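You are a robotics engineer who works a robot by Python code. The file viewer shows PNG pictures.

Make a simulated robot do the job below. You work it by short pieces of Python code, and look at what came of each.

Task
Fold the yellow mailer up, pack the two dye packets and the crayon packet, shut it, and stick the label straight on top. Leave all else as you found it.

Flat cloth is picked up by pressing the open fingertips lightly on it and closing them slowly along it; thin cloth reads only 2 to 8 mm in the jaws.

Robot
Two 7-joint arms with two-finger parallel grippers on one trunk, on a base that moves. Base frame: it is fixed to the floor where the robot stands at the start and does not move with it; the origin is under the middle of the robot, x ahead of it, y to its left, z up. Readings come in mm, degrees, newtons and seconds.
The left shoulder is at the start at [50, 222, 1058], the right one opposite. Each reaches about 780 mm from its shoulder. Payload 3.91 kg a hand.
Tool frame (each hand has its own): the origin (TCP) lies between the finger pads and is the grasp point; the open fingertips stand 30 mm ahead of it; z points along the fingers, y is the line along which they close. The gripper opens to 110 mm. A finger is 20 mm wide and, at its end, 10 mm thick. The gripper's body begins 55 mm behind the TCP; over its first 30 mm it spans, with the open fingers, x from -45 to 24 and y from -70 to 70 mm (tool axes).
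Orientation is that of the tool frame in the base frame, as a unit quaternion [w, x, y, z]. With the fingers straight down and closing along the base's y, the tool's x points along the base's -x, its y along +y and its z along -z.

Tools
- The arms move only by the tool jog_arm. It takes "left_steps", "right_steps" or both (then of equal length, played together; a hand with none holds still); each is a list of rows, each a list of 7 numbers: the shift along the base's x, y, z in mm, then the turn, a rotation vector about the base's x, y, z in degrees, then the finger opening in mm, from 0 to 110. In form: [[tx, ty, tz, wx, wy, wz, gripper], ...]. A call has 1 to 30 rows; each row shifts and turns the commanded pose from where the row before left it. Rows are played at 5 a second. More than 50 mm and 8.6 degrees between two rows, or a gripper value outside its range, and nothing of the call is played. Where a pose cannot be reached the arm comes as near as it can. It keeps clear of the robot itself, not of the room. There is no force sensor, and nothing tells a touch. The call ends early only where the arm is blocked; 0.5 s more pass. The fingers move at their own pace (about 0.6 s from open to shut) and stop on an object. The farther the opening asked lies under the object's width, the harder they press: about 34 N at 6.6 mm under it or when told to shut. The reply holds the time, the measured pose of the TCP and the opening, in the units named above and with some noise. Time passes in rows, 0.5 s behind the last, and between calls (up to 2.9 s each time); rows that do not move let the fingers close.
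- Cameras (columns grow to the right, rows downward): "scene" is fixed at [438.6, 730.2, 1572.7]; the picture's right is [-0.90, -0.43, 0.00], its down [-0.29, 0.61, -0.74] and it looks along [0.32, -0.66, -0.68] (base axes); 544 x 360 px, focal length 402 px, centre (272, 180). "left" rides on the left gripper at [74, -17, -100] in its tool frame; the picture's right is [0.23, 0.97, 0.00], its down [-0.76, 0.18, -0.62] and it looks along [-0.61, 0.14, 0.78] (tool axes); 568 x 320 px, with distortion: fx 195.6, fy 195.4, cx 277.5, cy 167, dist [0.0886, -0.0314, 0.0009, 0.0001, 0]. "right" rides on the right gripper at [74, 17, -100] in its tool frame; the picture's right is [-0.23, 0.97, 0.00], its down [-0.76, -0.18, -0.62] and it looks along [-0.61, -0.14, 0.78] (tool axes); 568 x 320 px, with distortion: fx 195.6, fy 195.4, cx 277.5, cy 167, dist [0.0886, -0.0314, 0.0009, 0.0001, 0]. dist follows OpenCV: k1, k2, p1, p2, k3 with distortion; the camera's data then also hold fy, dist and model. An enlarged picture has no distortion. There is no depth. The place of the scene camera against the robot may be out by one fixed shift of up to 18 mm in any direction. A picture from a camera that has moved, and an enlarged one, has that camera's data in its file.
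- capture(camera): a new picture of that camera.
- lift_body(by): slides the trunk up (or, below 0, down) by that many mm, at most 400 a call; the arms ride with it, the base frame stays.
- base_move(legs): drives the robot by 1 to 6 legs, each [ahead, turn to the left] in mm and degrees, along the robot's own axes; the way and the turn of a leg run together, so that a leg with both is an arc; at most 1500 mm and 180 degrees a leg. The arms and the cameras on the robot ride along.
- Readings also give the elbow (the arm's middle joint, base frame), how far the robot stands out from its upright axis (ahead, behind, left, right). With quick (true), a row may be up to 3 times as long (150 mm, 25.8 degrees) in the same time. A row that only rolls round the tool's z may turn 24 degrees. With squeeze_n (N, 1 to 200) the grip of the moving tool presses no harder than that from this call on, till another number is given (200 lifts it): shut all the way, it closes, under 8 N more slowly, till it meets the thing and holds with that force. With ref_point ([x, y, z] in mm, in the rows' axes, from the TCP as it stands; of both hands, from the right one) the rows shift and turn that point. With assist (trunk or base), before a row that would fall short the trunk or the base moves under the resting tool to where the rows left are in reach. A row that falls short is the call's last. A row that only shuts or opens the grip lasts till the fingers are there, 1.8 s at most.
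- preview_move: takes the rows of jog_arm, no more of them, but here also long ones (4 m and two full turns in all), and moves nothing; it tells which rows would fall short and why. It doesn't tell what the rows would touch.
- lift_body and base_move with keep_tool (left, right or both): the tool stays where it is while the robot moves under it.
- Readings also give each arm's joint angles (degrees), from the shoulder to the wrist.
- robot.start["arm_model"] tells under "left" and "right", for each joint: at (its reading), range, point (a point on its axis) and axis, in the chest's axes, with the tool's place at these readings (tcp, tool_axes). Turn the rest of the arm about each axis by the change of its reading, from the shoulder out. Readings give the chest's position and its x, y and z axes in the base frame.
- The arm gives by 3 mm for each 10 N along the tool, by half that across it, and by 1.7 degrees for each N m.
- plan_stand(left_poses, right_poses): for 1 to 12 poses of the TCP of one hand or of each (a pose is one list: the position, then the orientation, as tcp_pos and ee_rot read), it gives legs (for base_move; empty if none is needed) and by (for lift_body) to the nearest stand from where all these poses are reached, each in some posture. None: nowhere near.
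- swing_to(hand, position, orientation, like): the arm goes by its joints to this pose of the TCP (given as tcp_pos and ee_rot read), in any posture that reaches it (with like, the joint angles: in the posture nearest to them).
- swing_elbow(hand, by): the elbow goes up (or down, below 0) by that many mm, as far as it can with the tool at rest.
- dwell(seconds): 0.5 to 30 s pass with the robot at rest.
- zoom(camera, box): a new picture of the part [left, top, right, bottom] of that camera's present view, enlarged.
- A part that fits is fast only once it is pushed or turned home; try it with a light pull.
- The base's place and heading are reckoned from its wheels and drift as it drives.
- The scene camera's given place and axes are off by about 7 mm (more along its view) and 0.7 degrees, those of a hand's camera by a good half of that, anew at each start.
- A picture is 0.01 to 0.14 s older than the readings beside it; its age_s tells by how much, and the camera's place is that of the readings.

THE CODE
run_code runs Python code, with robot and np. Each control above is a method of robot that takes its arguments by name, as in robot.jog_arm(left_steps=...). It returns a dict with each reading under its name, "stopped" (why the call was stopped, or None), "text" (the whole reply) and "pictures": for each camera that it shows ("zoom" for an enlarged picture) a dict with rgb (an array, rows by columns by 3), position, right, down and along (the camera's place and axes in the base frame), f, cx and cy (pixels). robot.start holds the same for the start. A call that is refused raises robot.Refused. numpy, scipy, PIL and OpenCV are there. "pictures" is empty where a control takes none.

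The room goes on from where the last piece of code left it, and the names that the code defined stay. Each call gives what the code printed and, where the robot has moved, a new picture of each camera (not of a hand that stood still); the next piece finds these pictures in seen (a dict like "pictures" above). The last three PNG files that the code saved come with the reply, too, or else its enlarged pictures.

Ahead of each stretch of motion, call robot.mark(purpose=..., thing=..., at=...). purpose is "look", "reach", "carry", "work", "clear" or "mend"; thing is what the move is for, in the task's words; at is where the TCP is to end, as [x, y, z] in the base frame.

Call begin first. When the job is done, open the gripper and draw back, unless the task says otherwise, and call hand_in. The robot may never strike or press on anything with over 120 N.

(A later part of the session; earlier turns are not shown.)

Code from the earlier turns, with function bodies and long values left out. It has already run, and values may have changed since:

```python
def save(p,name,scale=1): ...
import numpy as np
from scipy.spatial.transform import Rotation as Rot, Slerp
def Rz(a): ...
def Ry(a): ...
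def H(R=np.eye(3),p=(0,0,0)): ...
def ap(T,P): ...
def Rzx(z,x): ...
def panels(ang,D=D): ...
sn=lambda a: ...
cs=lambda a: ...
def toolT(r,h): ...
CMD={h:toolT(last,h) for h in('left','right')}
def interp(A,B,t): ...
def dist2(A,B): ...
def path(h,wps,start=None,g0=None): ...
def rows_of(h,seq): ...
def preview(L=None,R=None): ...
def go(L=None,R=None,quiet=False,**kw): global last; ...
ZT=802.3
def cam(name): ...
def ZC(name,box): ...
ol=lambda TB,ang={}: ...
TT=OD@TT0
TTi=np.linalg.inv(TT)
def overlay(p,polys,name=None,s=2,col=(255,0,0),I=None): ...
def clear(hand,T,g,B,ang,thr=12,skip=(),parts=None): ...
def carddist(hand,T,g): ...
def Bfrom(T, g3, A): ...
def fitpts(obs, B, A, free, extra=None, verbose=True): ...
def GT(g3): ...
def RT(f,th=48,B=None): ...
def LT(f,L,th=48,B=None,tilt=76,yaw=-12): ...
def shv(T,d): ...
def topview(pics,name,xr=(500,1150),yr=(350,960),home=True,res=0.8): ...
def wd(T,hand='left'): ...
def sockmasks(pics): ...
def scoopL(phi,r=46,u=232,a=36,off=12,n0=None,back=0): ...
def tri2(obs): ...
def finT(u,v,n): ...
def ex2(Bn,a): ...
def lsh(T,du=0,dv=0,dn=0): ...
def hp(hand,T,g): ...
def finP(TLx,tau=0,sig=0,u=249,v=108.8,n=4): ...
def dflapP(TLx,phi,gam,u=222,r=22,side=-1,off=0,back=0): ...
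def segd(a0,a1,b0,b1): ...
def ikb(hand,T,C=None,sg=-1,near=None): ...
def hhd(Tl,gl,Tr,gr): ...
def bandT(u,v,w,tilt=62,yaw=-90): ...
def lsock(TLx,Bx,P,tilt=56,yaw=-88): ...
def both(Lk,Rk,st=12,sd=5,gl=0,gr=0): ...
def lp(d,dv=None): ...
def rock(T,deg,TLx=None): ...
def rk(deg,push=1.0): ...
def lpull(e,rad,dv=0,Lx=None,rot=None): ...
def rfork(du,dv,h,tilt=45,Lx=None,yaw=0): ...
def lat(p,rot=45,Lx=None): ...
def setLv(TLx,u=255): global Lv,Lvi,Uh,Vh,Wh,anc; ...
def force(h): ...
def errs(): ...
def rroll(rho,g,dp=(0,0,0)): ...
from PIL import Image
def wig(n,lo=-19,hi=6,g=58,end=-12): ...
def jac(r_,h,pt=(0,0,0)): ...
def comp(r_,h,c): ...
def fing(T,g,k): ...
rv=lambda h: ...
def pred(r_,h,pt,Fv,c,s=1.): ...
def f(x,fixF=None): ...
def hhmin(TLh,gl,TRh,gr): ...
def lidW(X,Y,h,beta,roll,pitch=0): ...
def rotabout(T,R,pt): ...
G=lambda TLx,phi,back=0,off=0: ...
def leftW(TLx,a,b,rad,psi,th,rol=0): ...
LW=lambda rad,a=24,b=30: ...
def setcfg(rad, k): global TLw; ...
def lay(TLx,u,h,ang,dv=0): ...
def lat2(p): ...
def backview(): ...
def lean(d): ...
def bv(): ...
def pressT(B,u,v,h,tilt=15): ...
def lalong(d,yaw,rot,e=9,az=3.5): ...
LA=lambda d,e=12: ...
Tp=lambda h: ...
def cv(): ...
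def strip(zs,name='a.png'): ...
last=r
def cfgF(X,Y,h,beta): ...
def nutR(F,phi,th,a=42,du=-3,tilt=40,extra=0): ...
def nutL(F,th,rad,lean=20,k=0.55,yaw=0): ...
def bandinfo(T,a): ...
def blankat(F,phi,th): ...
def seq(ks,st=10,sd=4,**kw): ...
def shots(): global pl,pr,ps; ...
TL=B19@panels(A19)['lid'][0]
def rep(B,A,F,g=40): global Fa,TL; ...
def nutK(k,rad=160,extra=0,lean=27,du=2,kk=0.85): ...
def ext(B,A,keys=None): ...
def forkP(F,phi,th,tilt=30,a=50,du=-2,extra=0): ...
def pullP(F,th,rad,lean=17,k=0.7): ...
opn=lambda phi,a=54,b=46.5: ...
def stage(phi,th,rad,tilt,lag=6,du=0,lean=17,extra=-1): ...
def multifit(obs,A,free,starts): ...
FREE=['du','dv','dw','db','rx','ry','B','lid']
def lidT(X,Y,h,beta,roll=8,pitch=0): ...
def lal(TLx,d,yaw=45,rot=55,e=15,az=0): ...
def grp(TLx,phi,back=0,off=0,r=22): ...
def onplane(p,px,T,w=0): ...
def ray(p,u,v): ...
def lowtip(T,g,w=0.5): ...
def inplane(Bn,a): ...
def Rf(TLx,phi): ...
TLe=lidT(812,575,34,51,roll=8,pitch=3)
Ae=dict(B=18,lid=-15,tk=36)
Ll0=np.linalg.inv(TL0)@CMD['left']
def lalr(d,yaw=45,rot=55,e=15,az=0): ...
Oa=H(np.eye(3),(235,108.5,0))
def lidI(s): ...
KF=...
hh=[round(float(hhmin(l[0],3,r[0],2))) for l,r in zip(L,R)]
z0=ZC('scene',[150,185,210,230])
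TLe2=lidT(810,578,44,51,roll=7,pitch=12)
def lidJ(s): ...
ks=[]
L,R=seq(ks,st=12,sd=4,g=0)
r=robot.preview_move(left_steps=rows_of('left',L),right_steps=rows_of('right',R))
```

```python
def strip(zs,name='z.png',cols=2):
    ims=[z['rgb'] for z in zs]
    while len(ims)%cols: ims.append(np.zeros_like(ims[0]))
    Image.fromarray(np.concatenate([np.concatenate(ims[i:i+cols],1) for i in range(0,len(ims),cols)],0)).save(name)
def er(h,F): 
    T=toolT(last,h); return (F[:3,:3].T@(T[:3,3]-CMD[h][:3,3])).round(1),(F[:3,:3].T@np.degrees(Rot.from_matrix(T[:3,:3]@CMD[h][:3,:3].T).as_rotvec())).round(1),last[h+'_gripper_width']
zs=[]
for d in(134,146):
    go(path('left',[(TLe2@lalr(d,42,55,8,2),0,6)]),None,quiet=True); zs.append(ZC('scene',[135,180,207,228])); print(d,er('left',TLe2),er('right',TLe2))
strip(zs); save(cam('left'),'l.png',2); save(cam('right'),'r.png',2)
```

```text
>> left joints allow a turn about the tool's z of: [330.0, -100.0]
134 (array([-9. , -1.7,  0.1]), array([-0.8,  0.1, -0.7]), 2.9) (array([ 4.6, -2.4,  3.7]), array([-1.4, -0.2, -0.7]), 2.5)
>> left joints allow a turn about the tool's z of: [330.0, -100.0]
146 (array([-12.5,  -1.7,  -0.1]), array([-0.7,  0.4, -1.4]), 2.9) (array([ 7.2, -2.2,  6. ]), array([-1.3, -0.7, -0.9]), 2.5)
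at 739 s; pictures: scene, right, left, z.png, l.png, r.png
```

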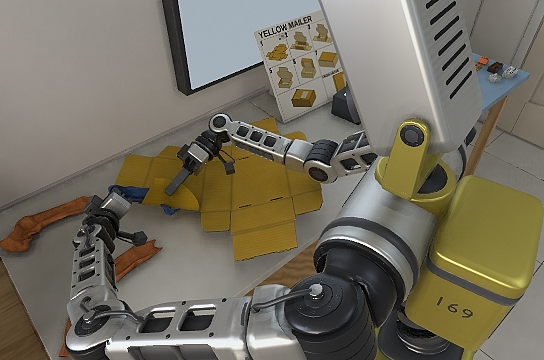

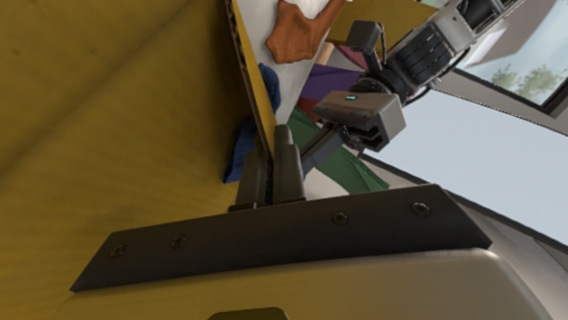

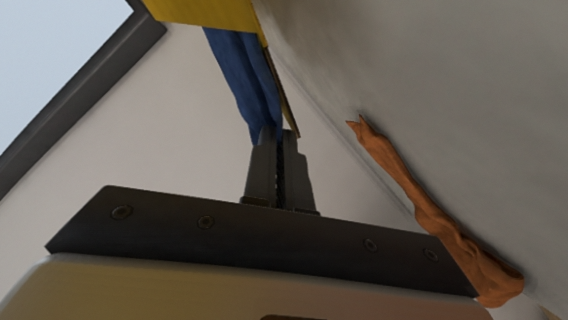

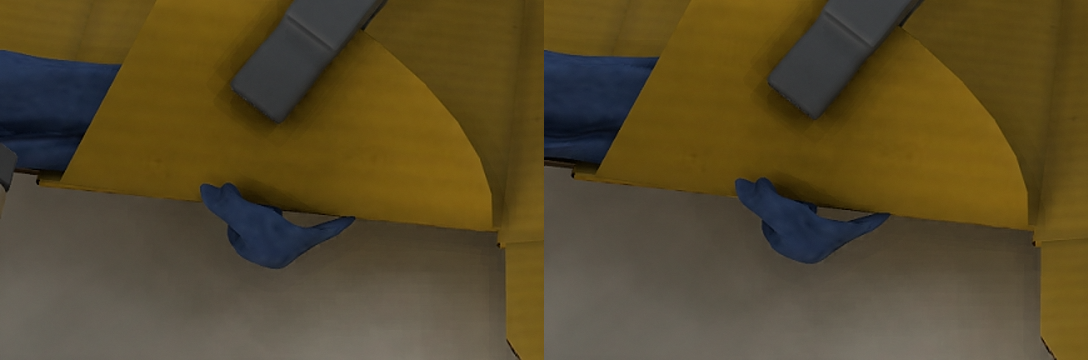

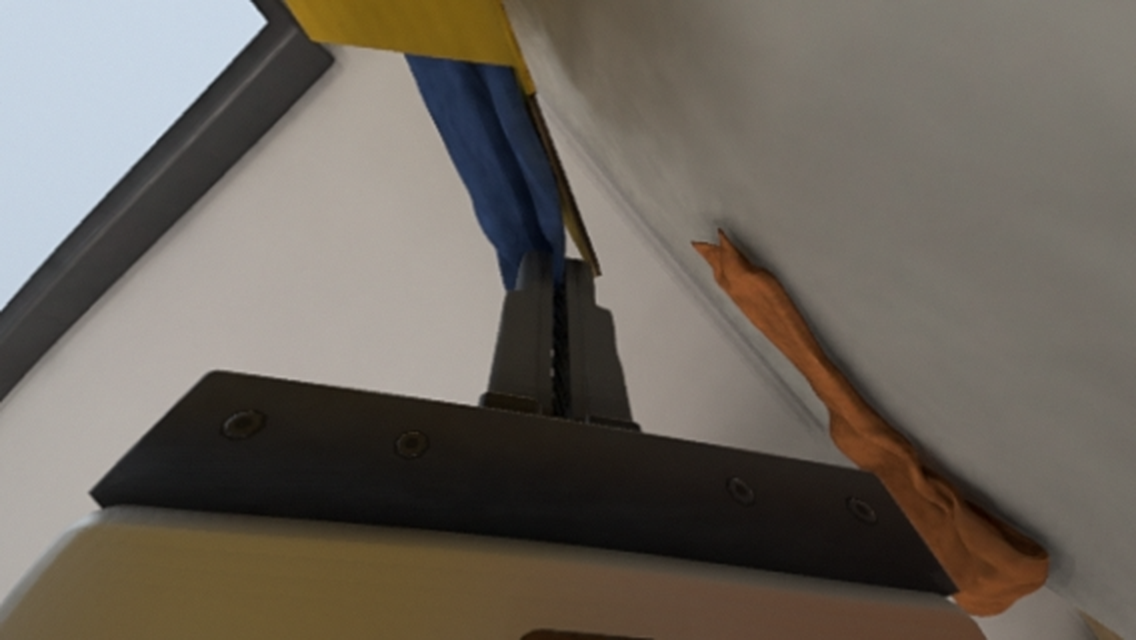

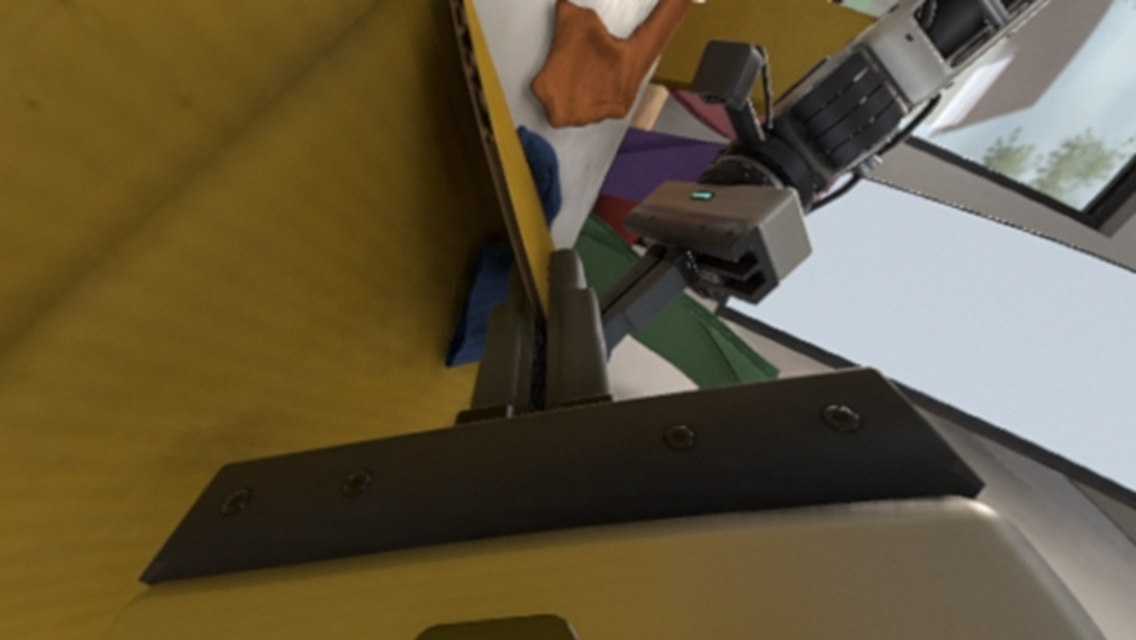

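```python
zs=[ZC('scene',[135,180,207,228])]
go(path('left',[(TLe2@lalr(154,42,55,8,2),0,6)]),None,quiet=True)
def cyc(phis,sd=7): 
    out=[];p0=PHI[0]
    for p1 in phis:
        n=max(1,int(np.ceil(abs(p1-p0)/sd)))
        out+=[(Rf(TLe2,p0+(p1-p0)*k/n),0) for k in range(1,n+1)];p0=p1
    PHI[0]=p0; return out
PHI=[136]
zs.append(ZC('scene',[135,180,207,228])); print(er('left',TLe2),er('right',TLe2))
for i in range(2):
    go(None,cyc([105,140]),quiet=True); zs.append(ZC('scene',[135,180,207,228])); print(er('left',TLe2),er('right',TLe2))
strip(zs)
```

```text
>> left joints allow a turn about the tool's z of: [330.0, -90.0]
(array([-14.1,  -3.3,  -0.1]), array([-0.7,  0.2, -1.8]), 2.9) (array([ 8.4, -1.5,  6.2]), array([-1.5, -1.1, -1.1]), 2.5)
>> right joints allow a turn about the tool's z of: [200.0, -140.0]
(array([-13. ,  -0.9,  -0.9]), array([-0.6,  0.2, -1.6]), 2.9) (array([ 7.9, -3.3,  5.1]), array([-1.3, -1.5, -1.3]), 2.5)
>> right joints allow a turn about the tool's z of: [200.0, -140.0]
(array([-12.7,  -0.4,  -0.7]), array([-0.5,  0.2, -1.6]), 3.3) (array([10. , -1.7,  5. ]), array([-1.9, -1.6, -1.1]), 2.9)
at 749 s; pictures: scene, right, left, z.png
```

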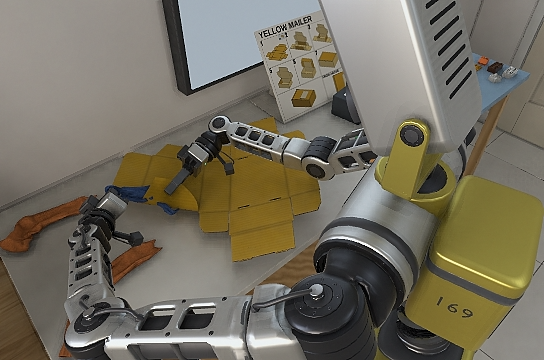

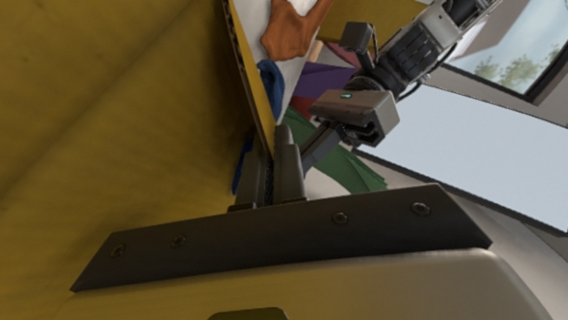

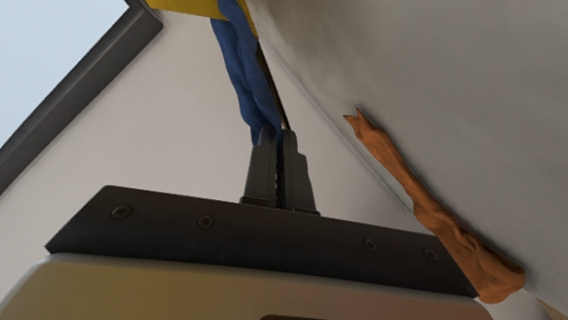

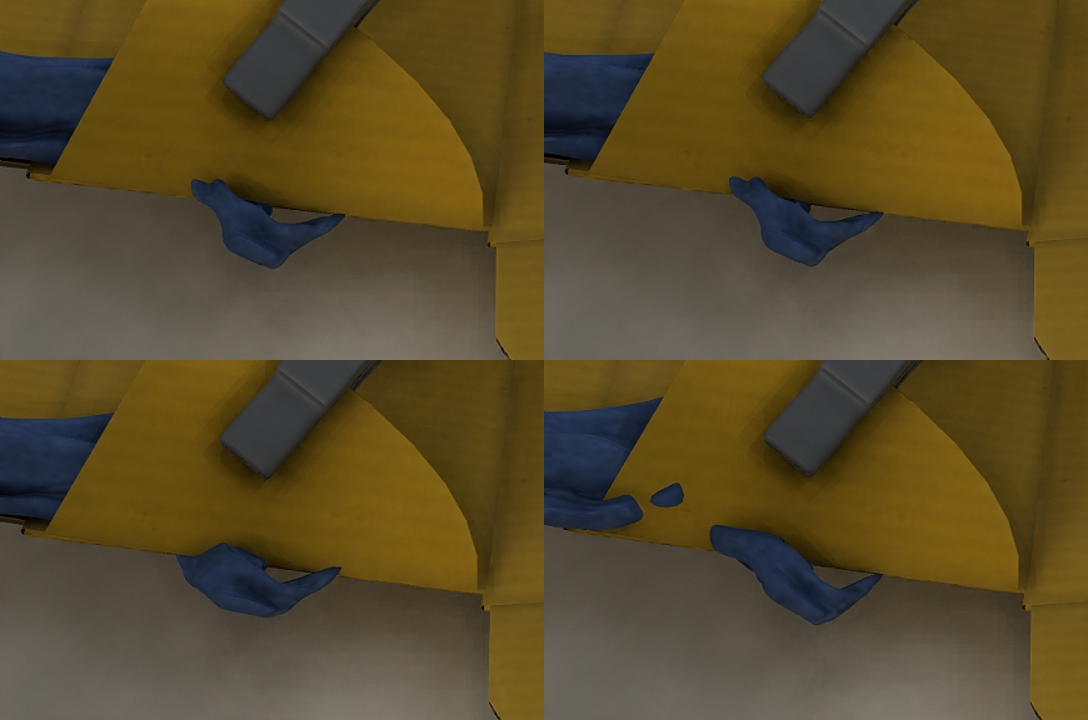

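```python
save(ZC('scene',[140,190,190,223]),'s.png',2); save(ZC('left',[170,0,330,130]),'l.png',2); save(ZC('right',[225,40,325,140]),'r.png',2)
print(er('left',TLe2),er('right',TLe2))
```

```text
(array([-12.7,  -0.4,  -0.7]), array([-0.5,  0.2, -1.6]), 3.3) (array([10. , -1.7,  5. ]), array([-1.9, -1.6, -1.1]), 2.9)
at 753 s; pictures: s.png, l.png, r.png
```

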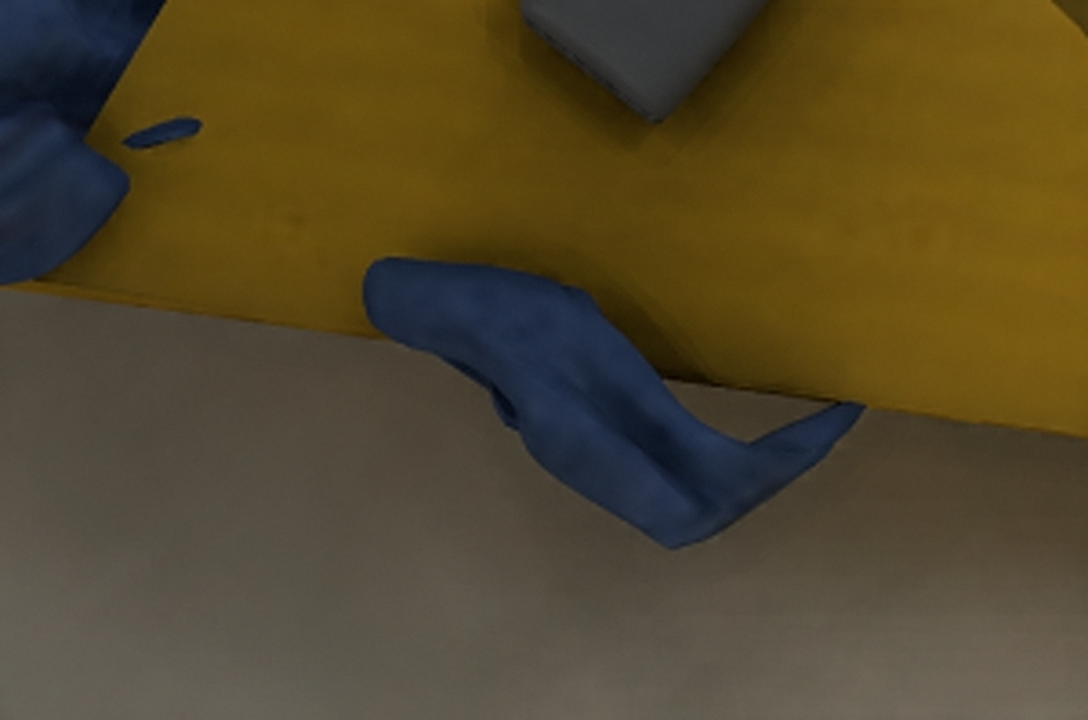

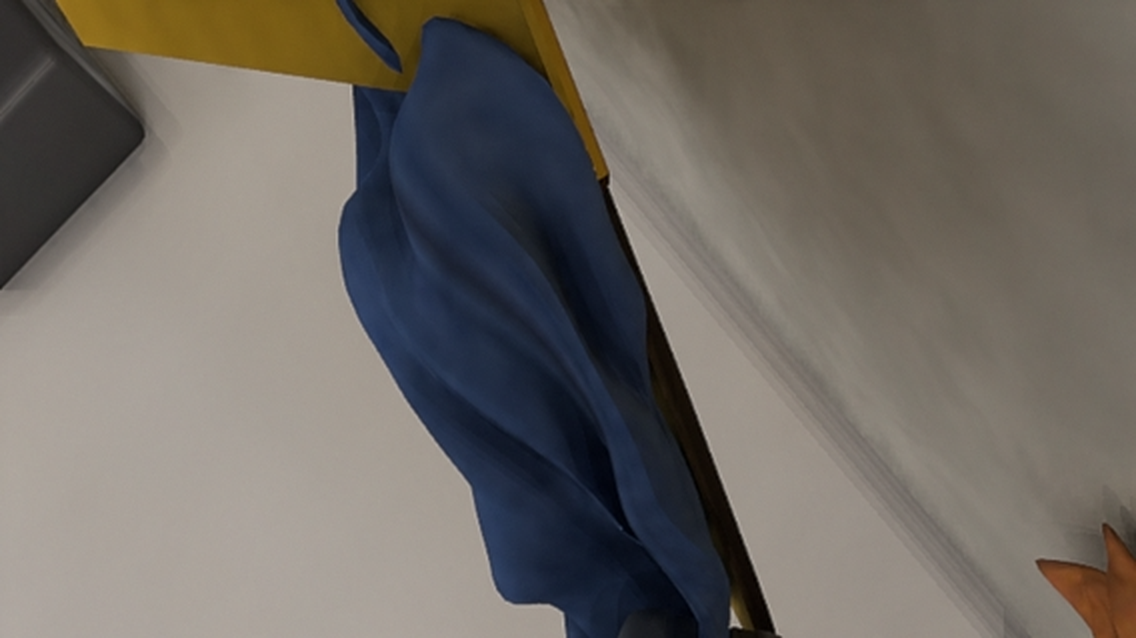

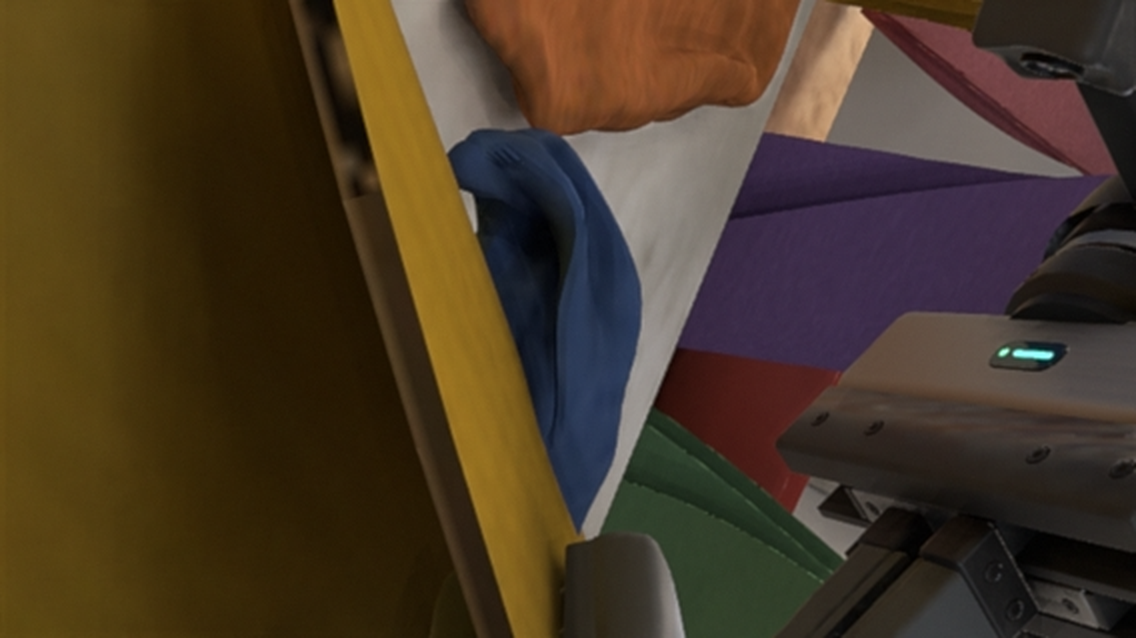

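```python
DD=[154]
def step(n=1,lo=110,hi=138,tgt=13.5,e=8,az=2,box=[130,180,202,228]):
    zs=[]
    for i in range(n):
        R=cyc([lo,hi]); el=-er('left',TLe2)[0][0]
        DD[0]+=float(np.clip((tgt-el)*2.5+2,-3,12)); Tl_=TLe2@lalr(DD[0],42,55,e,az)
        L=[(interp(CMD['left'],Tl_,min(1,(k+1)/3)),0) for k in range(len(R))]
        go(L,R,quiet=True); zs.append(ZC('scene',box)); print(round(DD[0]),er('left',TLe2),er('right',TLe2))
    return zs
import io,contextlib
def quiet(f,*a,**k):
    s=io.StringIO()
    with contextlib.redirect_stdout(s): o=f(*a,**k)
    print('\n'.join(l for l in s.getvalue().splitlines() if not l.startswith('>>'))); return o
zs=quiet(step,4); strip(zs)
```

```text
158 (array([-13.6,  -2.6,  -0.9]), array([-0.6,  0.2, -1.8]), 3.3) (array([ 8.3, -3.6,  7. ]), array([-2.3, -1.7, -1. ]), 2.9)
160 (array([-13. ,  -1.9,  -2.2]), array([-0.6,  0.2, -1.8]), 3.3) (array([ 9.6, -1.8,  7.1]), array([-2.1, -1.8, -0.8]), 2.9)
163 (array([-13.7,  -3.3,  -1.7]), array([-0.5,  0.2, -1.9]), 3.3) (array([10.3, -2.6,  7.3]), array([-2.3, -1.6, -1.1]), 4.4)
164 (array([-12.4,  -1.7,  -2.5]), array([-0.4,  0.2, -1.8]), 3.3) (array([10.8, -1. ,  8.1]), array([-2.5, -1.8, -0.7]), 6.8)
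at 765 s; pictures: scene, right, left, z.png
```

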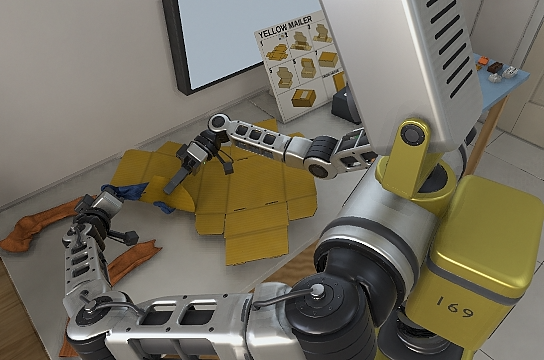

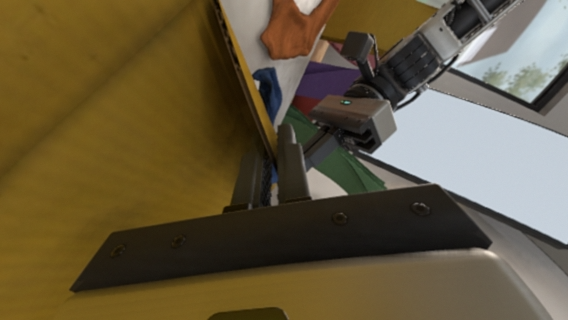

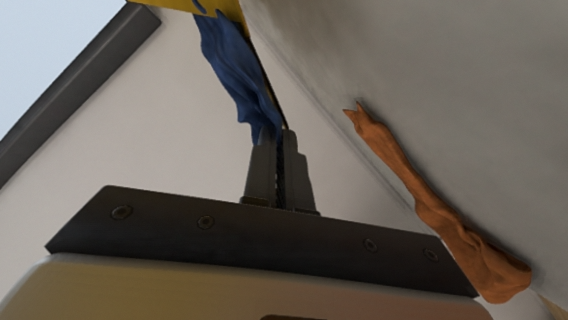

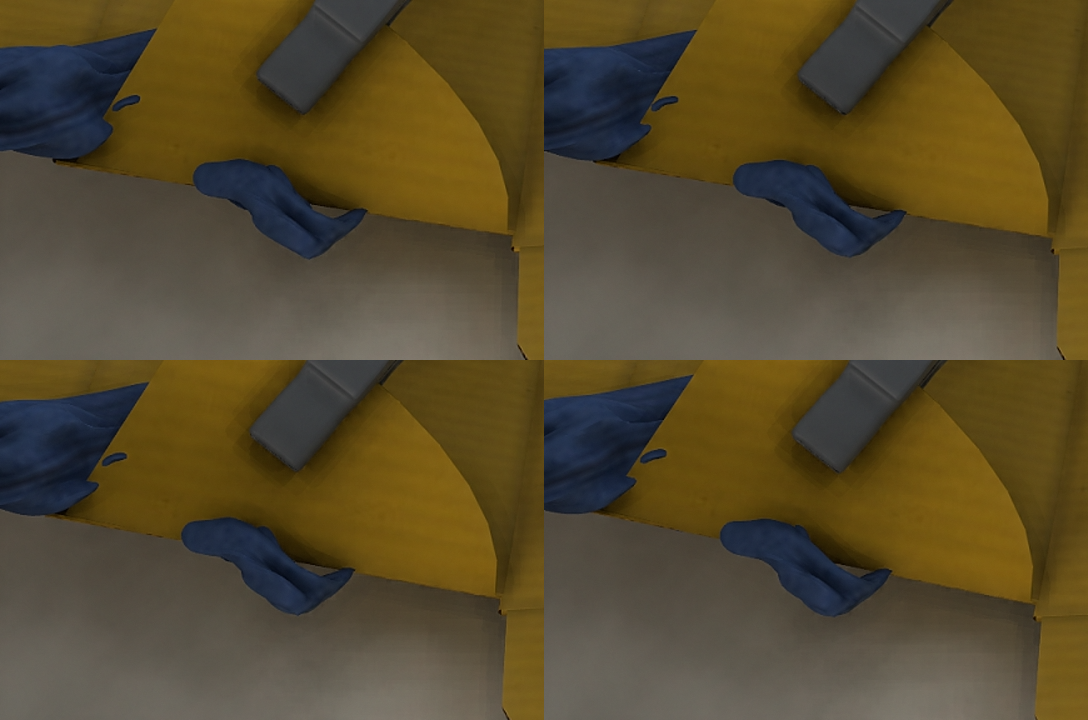

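```python
DD[0]=150
R=cyc([97]); Tl_=TLe2@lalr(DD[0],42,55,8,2)
L=[(interp(CMD['left'],Tl_,min(1,(k+1)/3)),0) for k in range(len(R))]
go(L,R,quiet=True); print(er('left',TLe2),er('right',TLe2))
shots(); save(ZC('scene',[130,180,202,228]),'l.png',2)
```

```text
>> left joints allow a turn about the tool's z of: [330.0, -100.0]
>> right joints allow a turn about the tool's z of: [160.0, -190.0]
(array([-9.9, -0.6, -0.9]), array([-0.6,  0.3, -1.1]), 3.3) (array([ 5.8, -2.3,  5.9]), array([-2. , -1.1, -0.5]), 2.5)
at 770 s; pictures: scene, right, left, s.png, r.png, l.png
```

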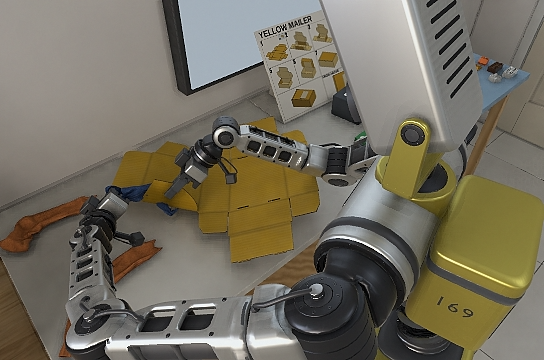

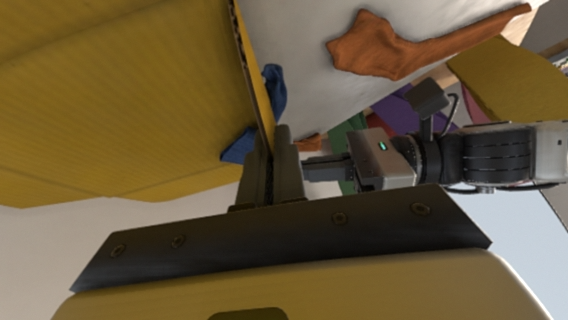

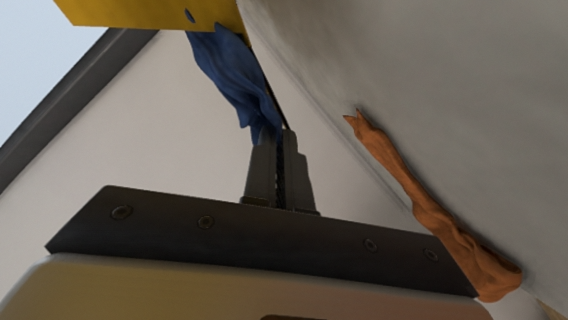

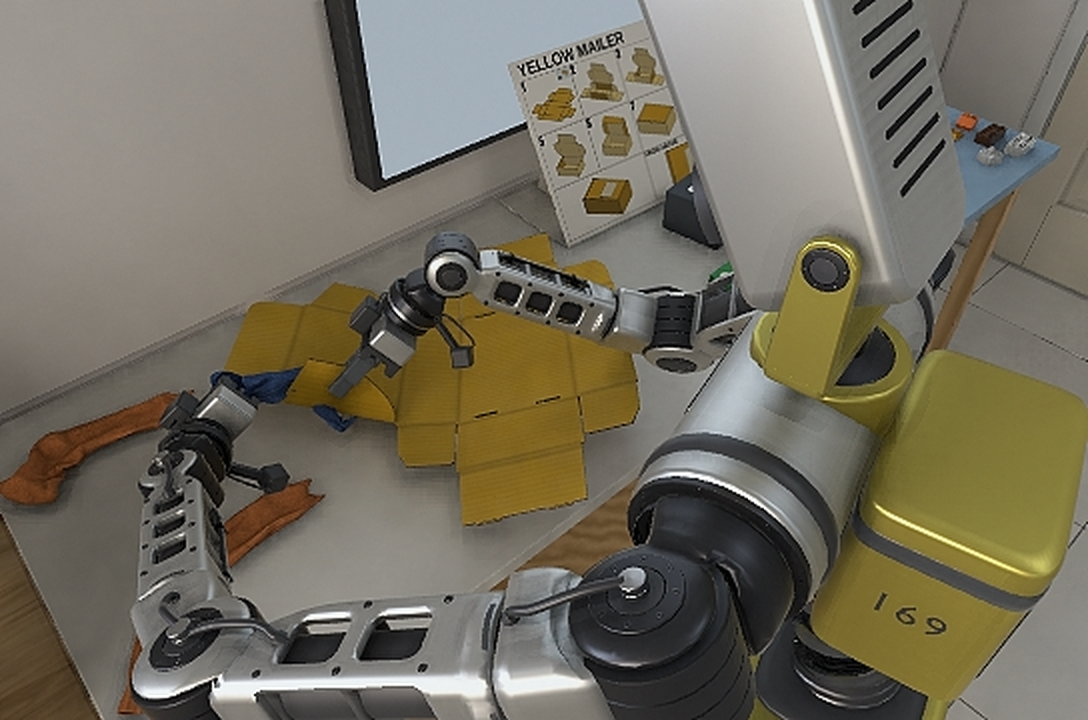

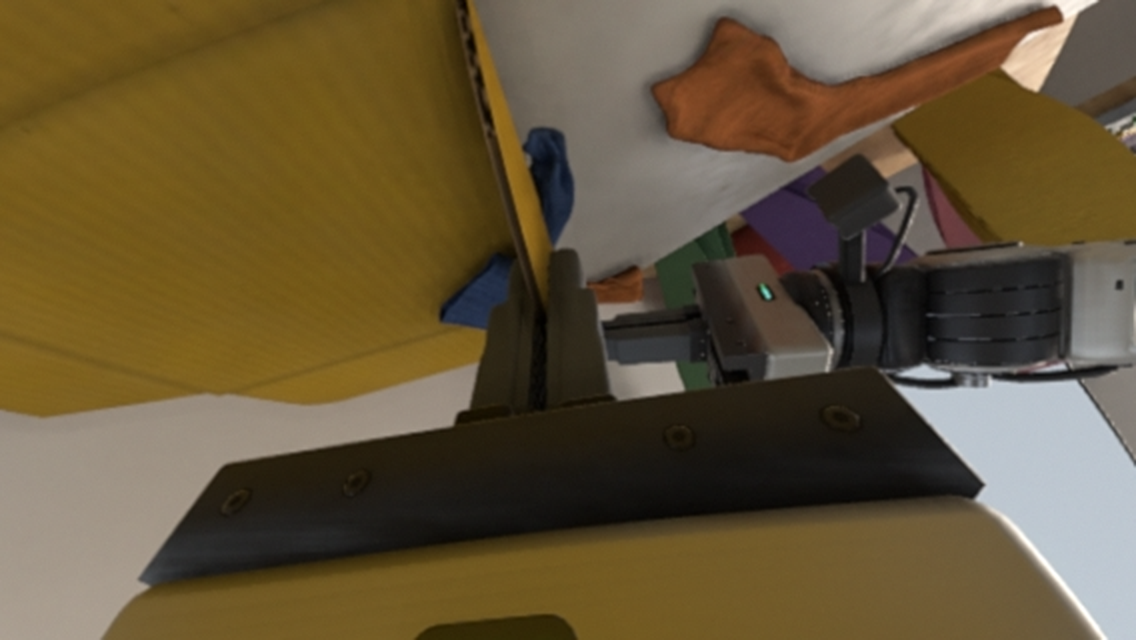

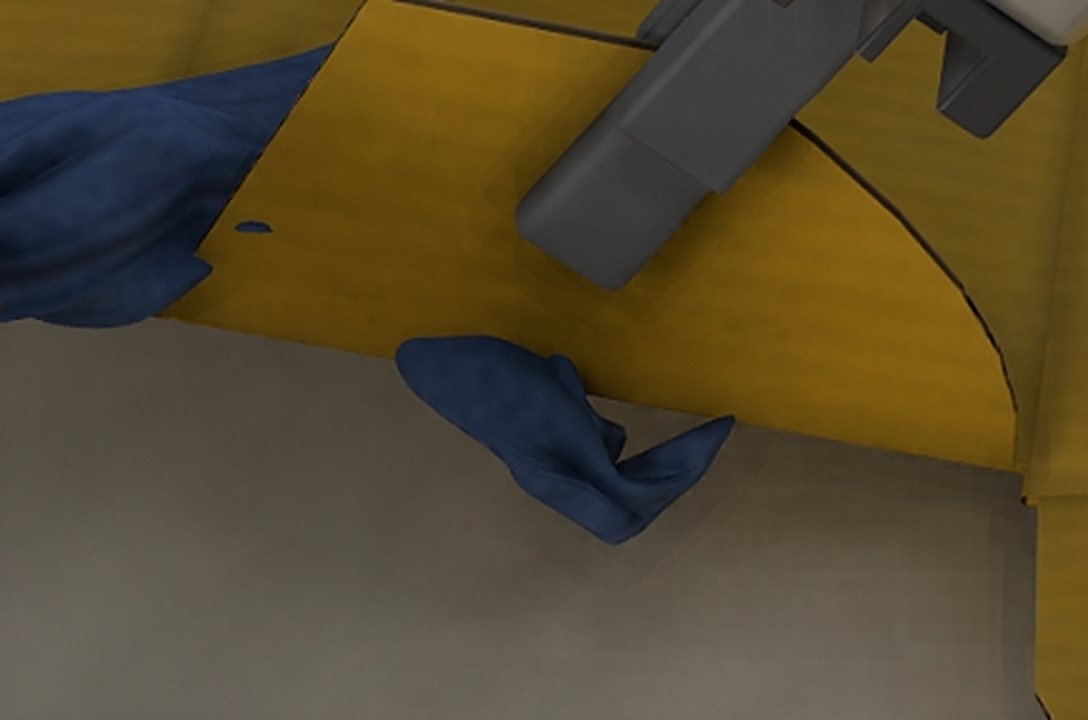

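```python
ps,pl,pr=cam('scene'),cam('left'),cam('right')
obs=[(ps,(485,415),'base',(40.4,111.5)),(ps,(548,400),'base',(-40.4,111.5)),(ps,(464,524),'iL',(71,280)),(ps,(587,498),'iL',(-71,280)),(ps,(335,283),'dR',(275.5,-177)),(ps,(311,305),'lid',(305,-108.5)),(ps,(396,423),'lid',(156.5,108.5)),(ps,(309,360),'dL',(275.5,177)),(ps,(547,234),'iR',(-71,-280)),
(pl,(147,52),'dL',(275.5,177)),(pr,(218,393),'lid',(305,-108.5)),(pr,(45,416),'dR',(275.5,-177))]
Tr=toolT(last,'right')
a0=dict(Ae,dL=97,tk=5);B0=TLe2@np.linalg.inv(panels(a0)['lid'][0])
A30,B30=fitpts(obs,B0,a0,FREE+['dL','oR'],extra=inplane)
rep(B30,A30,TLe2@Oa)
Gf=np.linalg.inv(B30@panels(A30)['dL'][0])@Tr; print(Gf.round(2),ap(Gf,(0,0,30.)))
X,e_=tri2([(ps,(340,431)),(pr,(556,130))]); print('cap tip',ap(np.linalg.inv(TL),X),e_)
for px in[(443,321),(500,256)]: print('cuff',onplane(pr,px,TL,3))
overlay(ps,ol(B30,A30),'s.png');overlay(pr,ol(B30,A30),'r.png');overlay(pl,ol(B30,A30),'l.png')
```

```text
{'du': 15.4, 'dv': -1.3, 'dw': 53.2, 'db': -0.4, 'rx': -0.4, 'ry': 22.4, 'B': 17.5, 'lid': 14.9, 'dL': 94.1, 'oR': 9.4} res [ 2.  2.  1.  3. -2. -1.  0. -3. -1. -0. -4. -3.  1. -1.  2. -3. -1.  0.  1. -1. -3.  4.  1. -1.  0.  2.  5.]
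anchor [820.  585.8 849.4] rel F [-0.5 -7.  -0.3] [12.7 -2.8  0.9]
(np.float64(130.0), [0.88, -0.48, 0.03]) left tip in lid [364.9 116.4   3.5]
tip [[229.0, 107.0, 27.0], [247.0, 106.0, 35.0]]
tip [[229.0, 104.0, 27.0], [247.0, 103.0, 35.0]]
[[ -0.9   0.    0.4 225.7]
 [ -0.4   0.   -0.9 166.8]
 [ -0.   -1.   -0.    2.1]
 [  0.    0.    0.    1. ]] [238.2 139.5   1.4]
cap tip [220.9 122.4 -22.3] 1.2
cuff [288.7  40.1   3. ]
cuff [251.4  85.2   3. ]
at 770 s; pictures: s.png, r.png, l.png
```

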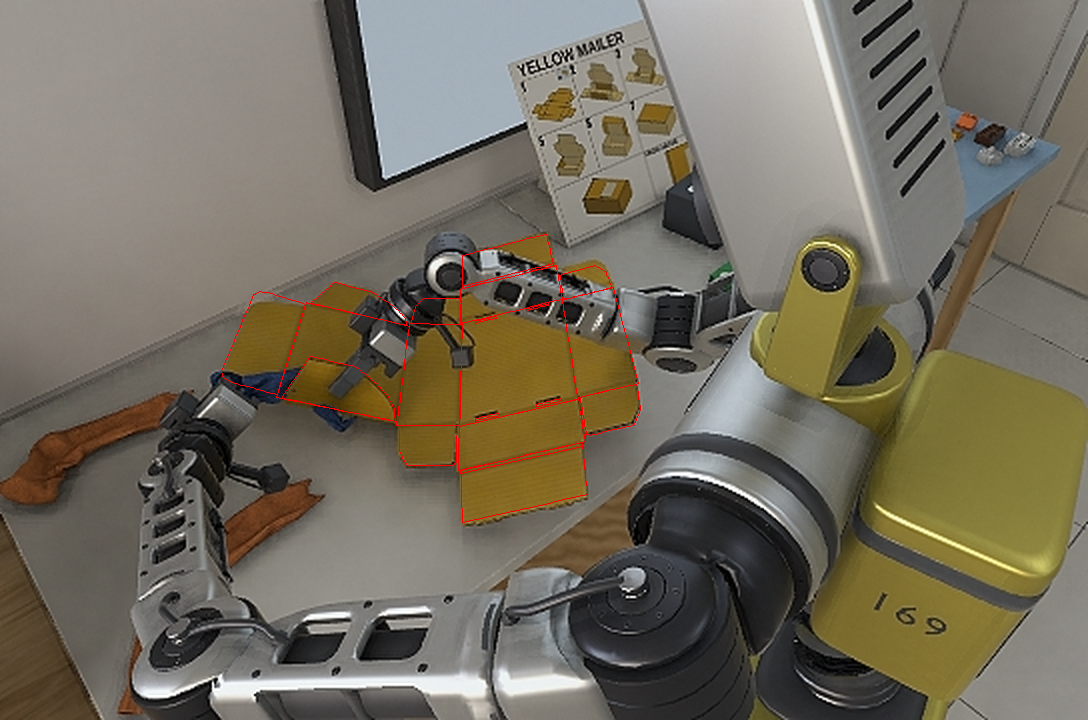

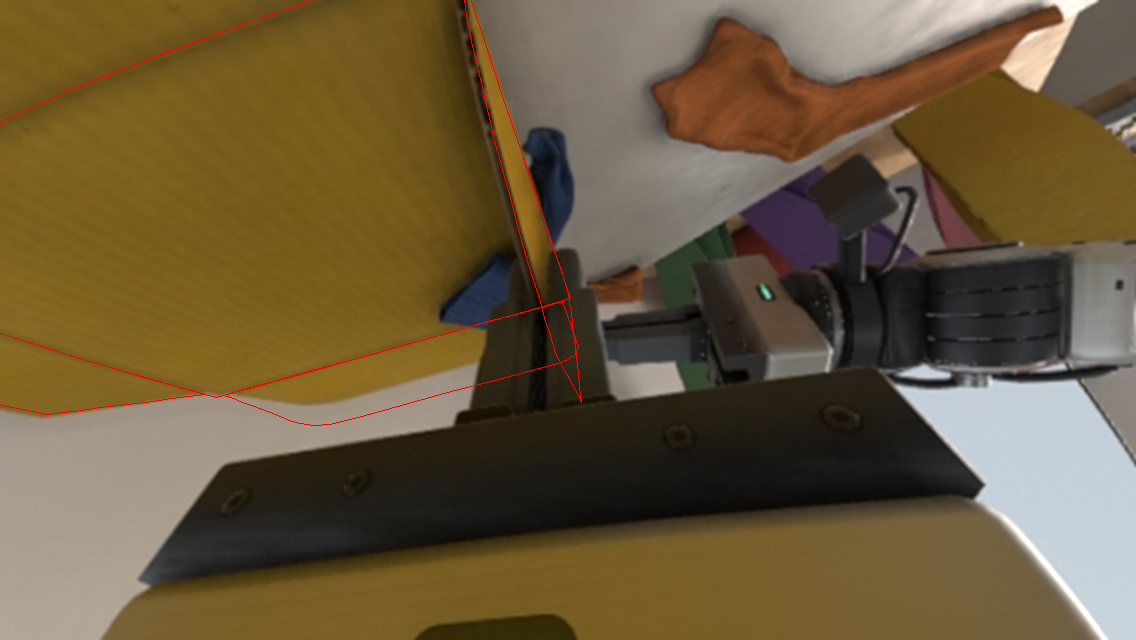

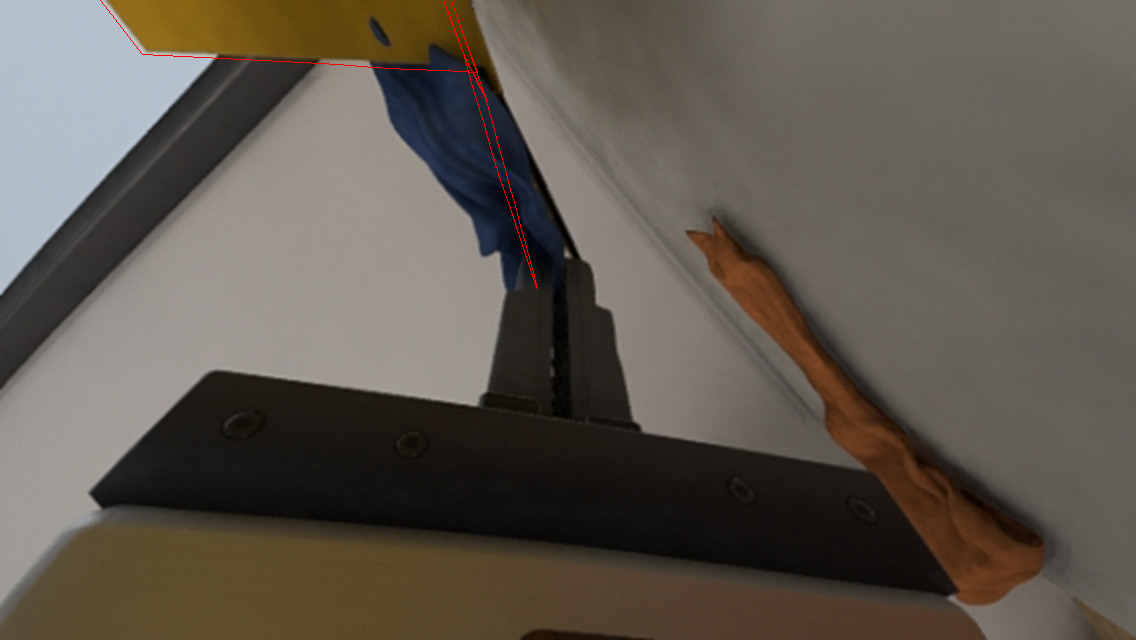

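```python
TLc=TL.copy(); PH0=A30['dL']
TLe3=lidT(812,580,98,51,roll=21,pitch=15); Fc=TT@H(Rz(51)@Ry(-15),(812,580,ZT+98))
def capP(u,v,w,el=6,az=12,F=None):
    F=Fc if F is None else F
    z=-np.array([cs(el)*sn(az),cs(el)*cs(az),sn(el)]); R=Rzx(z,np.array([-cs(az),sn(az),0]))
    return F@H(R,np.array([u,v,w])-30*z)
def lidK(s): return interp(TLc@Oa,TLe3@Oa,s)@np.linalg.inv(Oa)
Lc=np.linalg.inv(TLc)@toolT(last,'left')
L1=TLc@H(np.eye(3),(-14,4,18))@Lc
L2=L1@H(np.eye(3),(0,0,-60))
L3=capP(15,62,-2)
print(ap(TTi,L1[:3,3]),ap(TTi,L2[:3,3]),ap(TTi,L3[:3,3]),dist2(L2,L3),round(wd(L3,'left')),round(wd(capP(-5,8,-6),'left')),round(wd(Rf(TLe3,116),'right')))
a=dict(A30,dL=116,B=25,lid=-5,tk=30);Be=TLe3@np.linalg.inv(panels(a)['lid'][0])
print(clear('left',L3,46,Be,a,thr=20),clear('left',capP(-5,8,-6),46,Be,a,thr=20),hhmin(capP(-5,8,-6),46,Rf(TLe3,116),2))
L=path('left',[(L1,0,12),(L1,30,10),(None,45,10),(L2,45,20),(L3,46,22,7)])
R=[(interp(CMD['right'],Rf(TLc,PH0),min(1,(k+1)/2)),0) for k in range(6)]
n=len(L)-len(R); R+=[(Rf(lidK((k+1)/n),PH0+(116-PH0)*(k+1)/n),0) for k in range(n)]
print(len(L),[round(float(hhmin(l[0],l[1],r[0],2))) for l,r in zip(L,R)]); preview(L,R)
```

```text
[866.7 677.5 912.9] [818.  707.8 930.3] [753.8 653.1 906.9] (np.float64(87.49092053138303), np.float64(36.34540060811554)) 459 477 533
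[] [('f-', 'lid', 17), ('f-', 'dL', 15)] 17.55651842524867
14 [90, 80, 71, 71, 71, 73, 81, 88, 80, 73, 71, 71, 73, 75]
preview 14 rows: every row is in reach
at 770 s; pictures: scene
```

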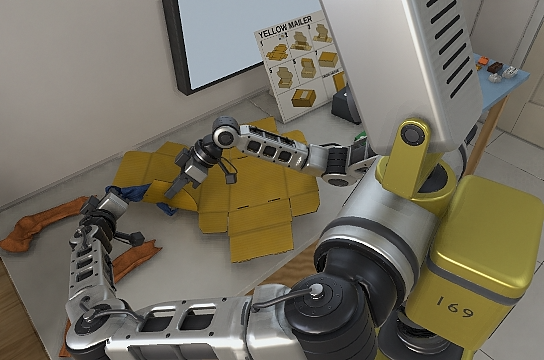

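```python
robot.mark(purpose='mend',thing='sock caught in the mailer',at=L[-1][0][:3,3].tolist())
go(L,R); shots(); save(ZC('scene',[130,170,220,230]),'r.png',2)
```

```text
>> left joints allow a turn about the tool's z of: [350.0, -80.0]
>> right joints allow a turn about the tool's z of: [190.0, -150.0]
left tcp [946.8 319.4 905.5] err [ 1.1 -0.7 -0.4] rot err [-0.3 -0.3  0.7] grip 44.9 q [61.1, 45.4, -90.3, 85.6, 12.5, 23.4, 127.4]
right tcp [977.2 182.3 932.4] err [ 0.9 -0.4 -1.4] rot err [ 0.2 -0.1  0.1] grip 1.9 q [48.7, 8.8, -17.4, 57.5, 78.5, -84.4, -16.0]
t 773.1 chest [408.5, 302.3, 1155.2] stopped None
at 775 s; pictures: scene, right, left, s.png, l.png, r.png
```

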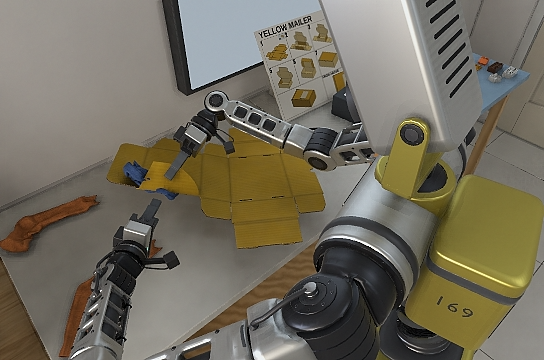

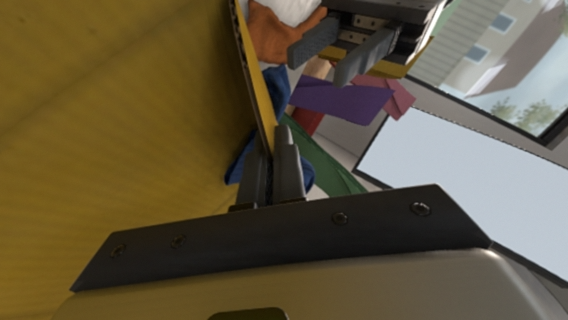

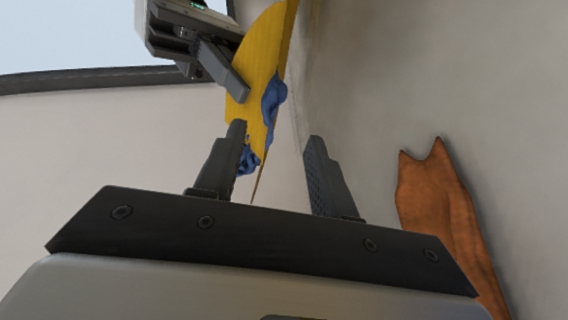

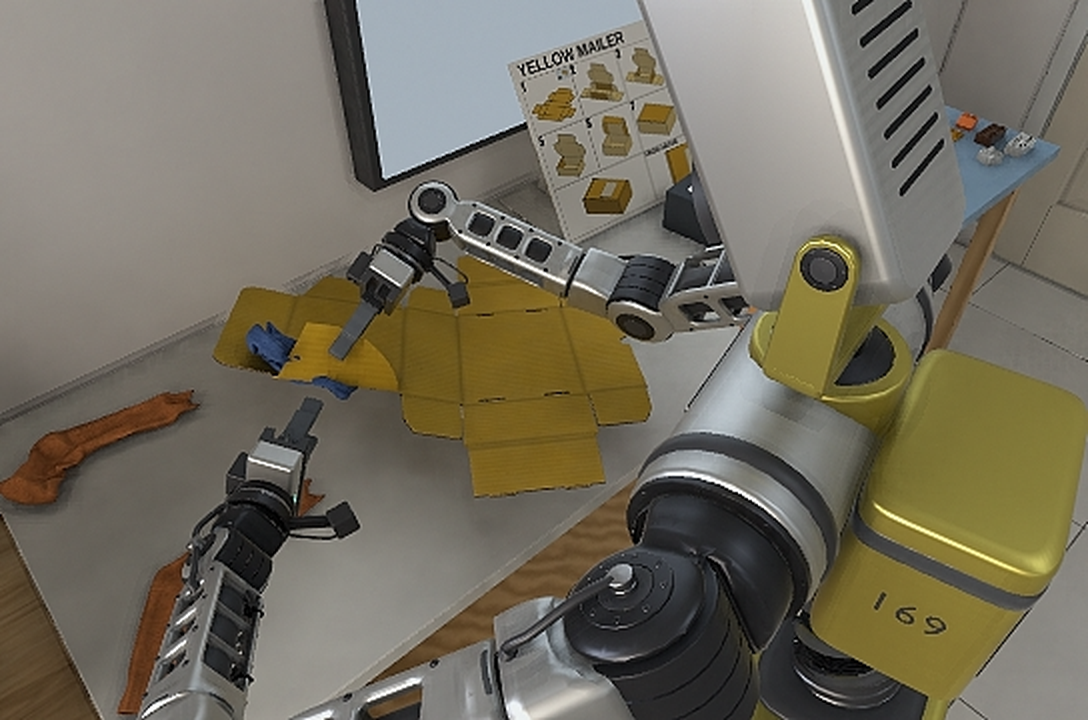

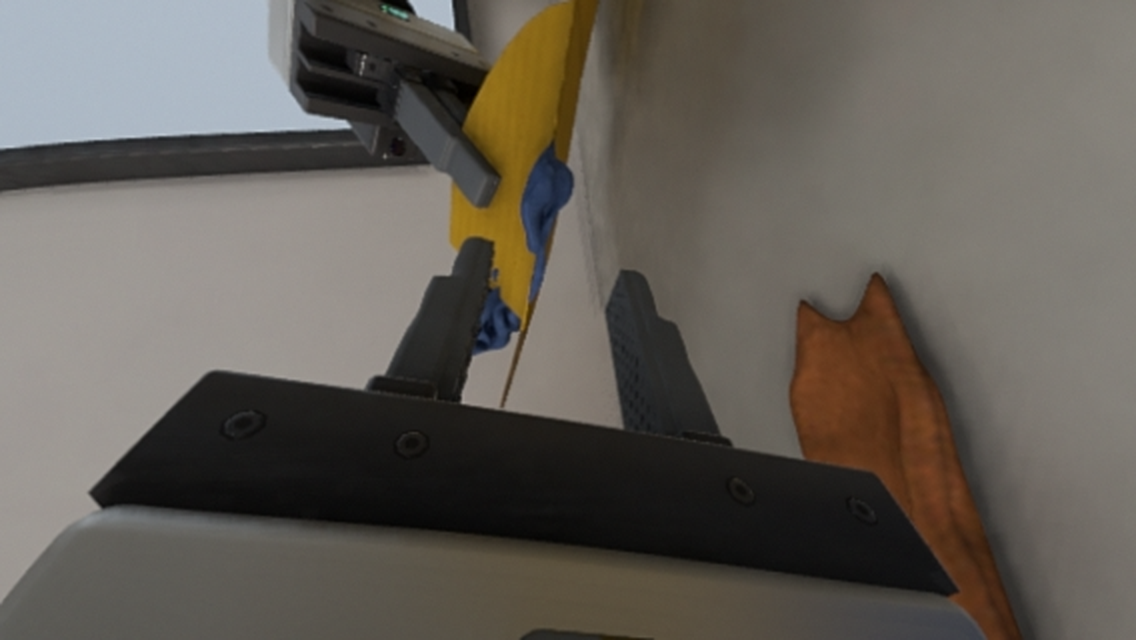

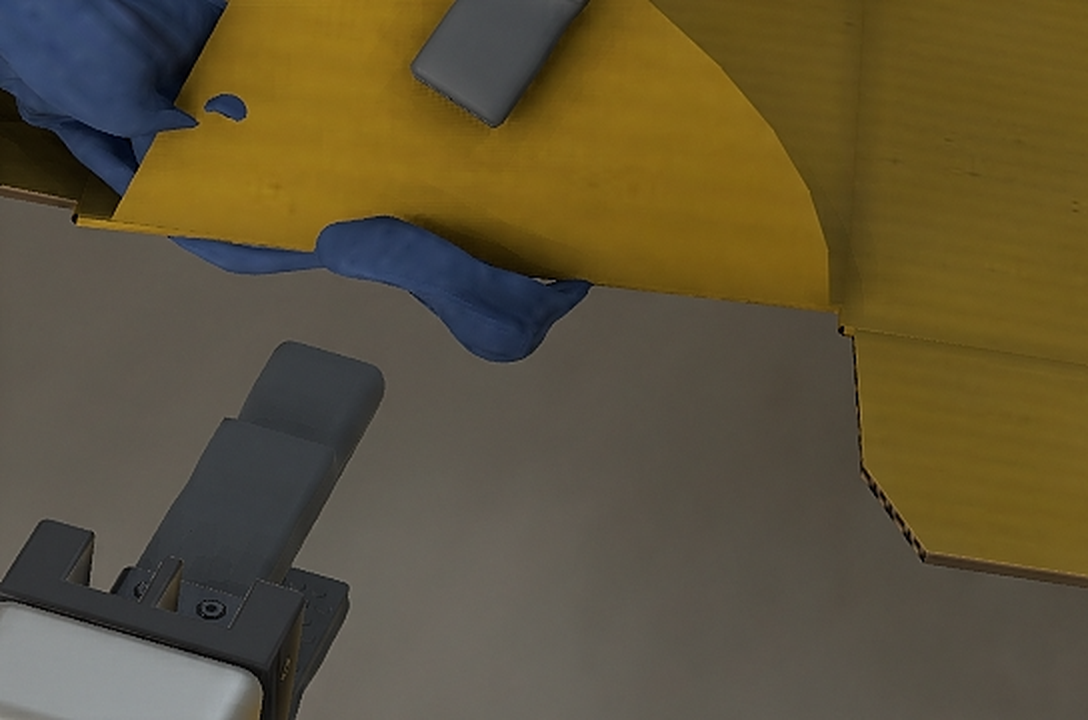

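```python
Fci=np.linalg.inv(Fc)
Tfl=toolT(last,'right')@np.linalg.inv(Gf)
print('crease',ap(Fci@Tfl,np.array([(200,108.5,0),(235,108.5,0),(299,108.5,0.)])))
def z2s(px,box,W=1088): k=(box[2]-box[0])/W; return (2*(box[0]+px[0]*k),2*(box[1]+px[1]*k))
bx=[130,170,220,230]
for a_,b_ in[((588,288),(555,143)),((505,358),(548,178)),((320,248),(531,247)),((113,218),(527,318))]:
    X,e_=tri2([(ps,z2s(a_,bx)),(pl,b_)]); print(ap(Fci,X),e_)
save(ZC('left',[230,50,320,190]),'l.png',2)
```

```text
crease [[-34.7  -0.6  -1.5]
 [  0.3  -0.6  -1.4]
 [ 64.3  -0.6  -1.2]]
[-27.6   1.2  -3.5] 0.1
[-15.   27.2   0.5] 0.5
[21.7  2.2 -1. ] 2.4
[63.9 -2.4 -6.7] 0.5
at 776 s; pictures: l.png
```

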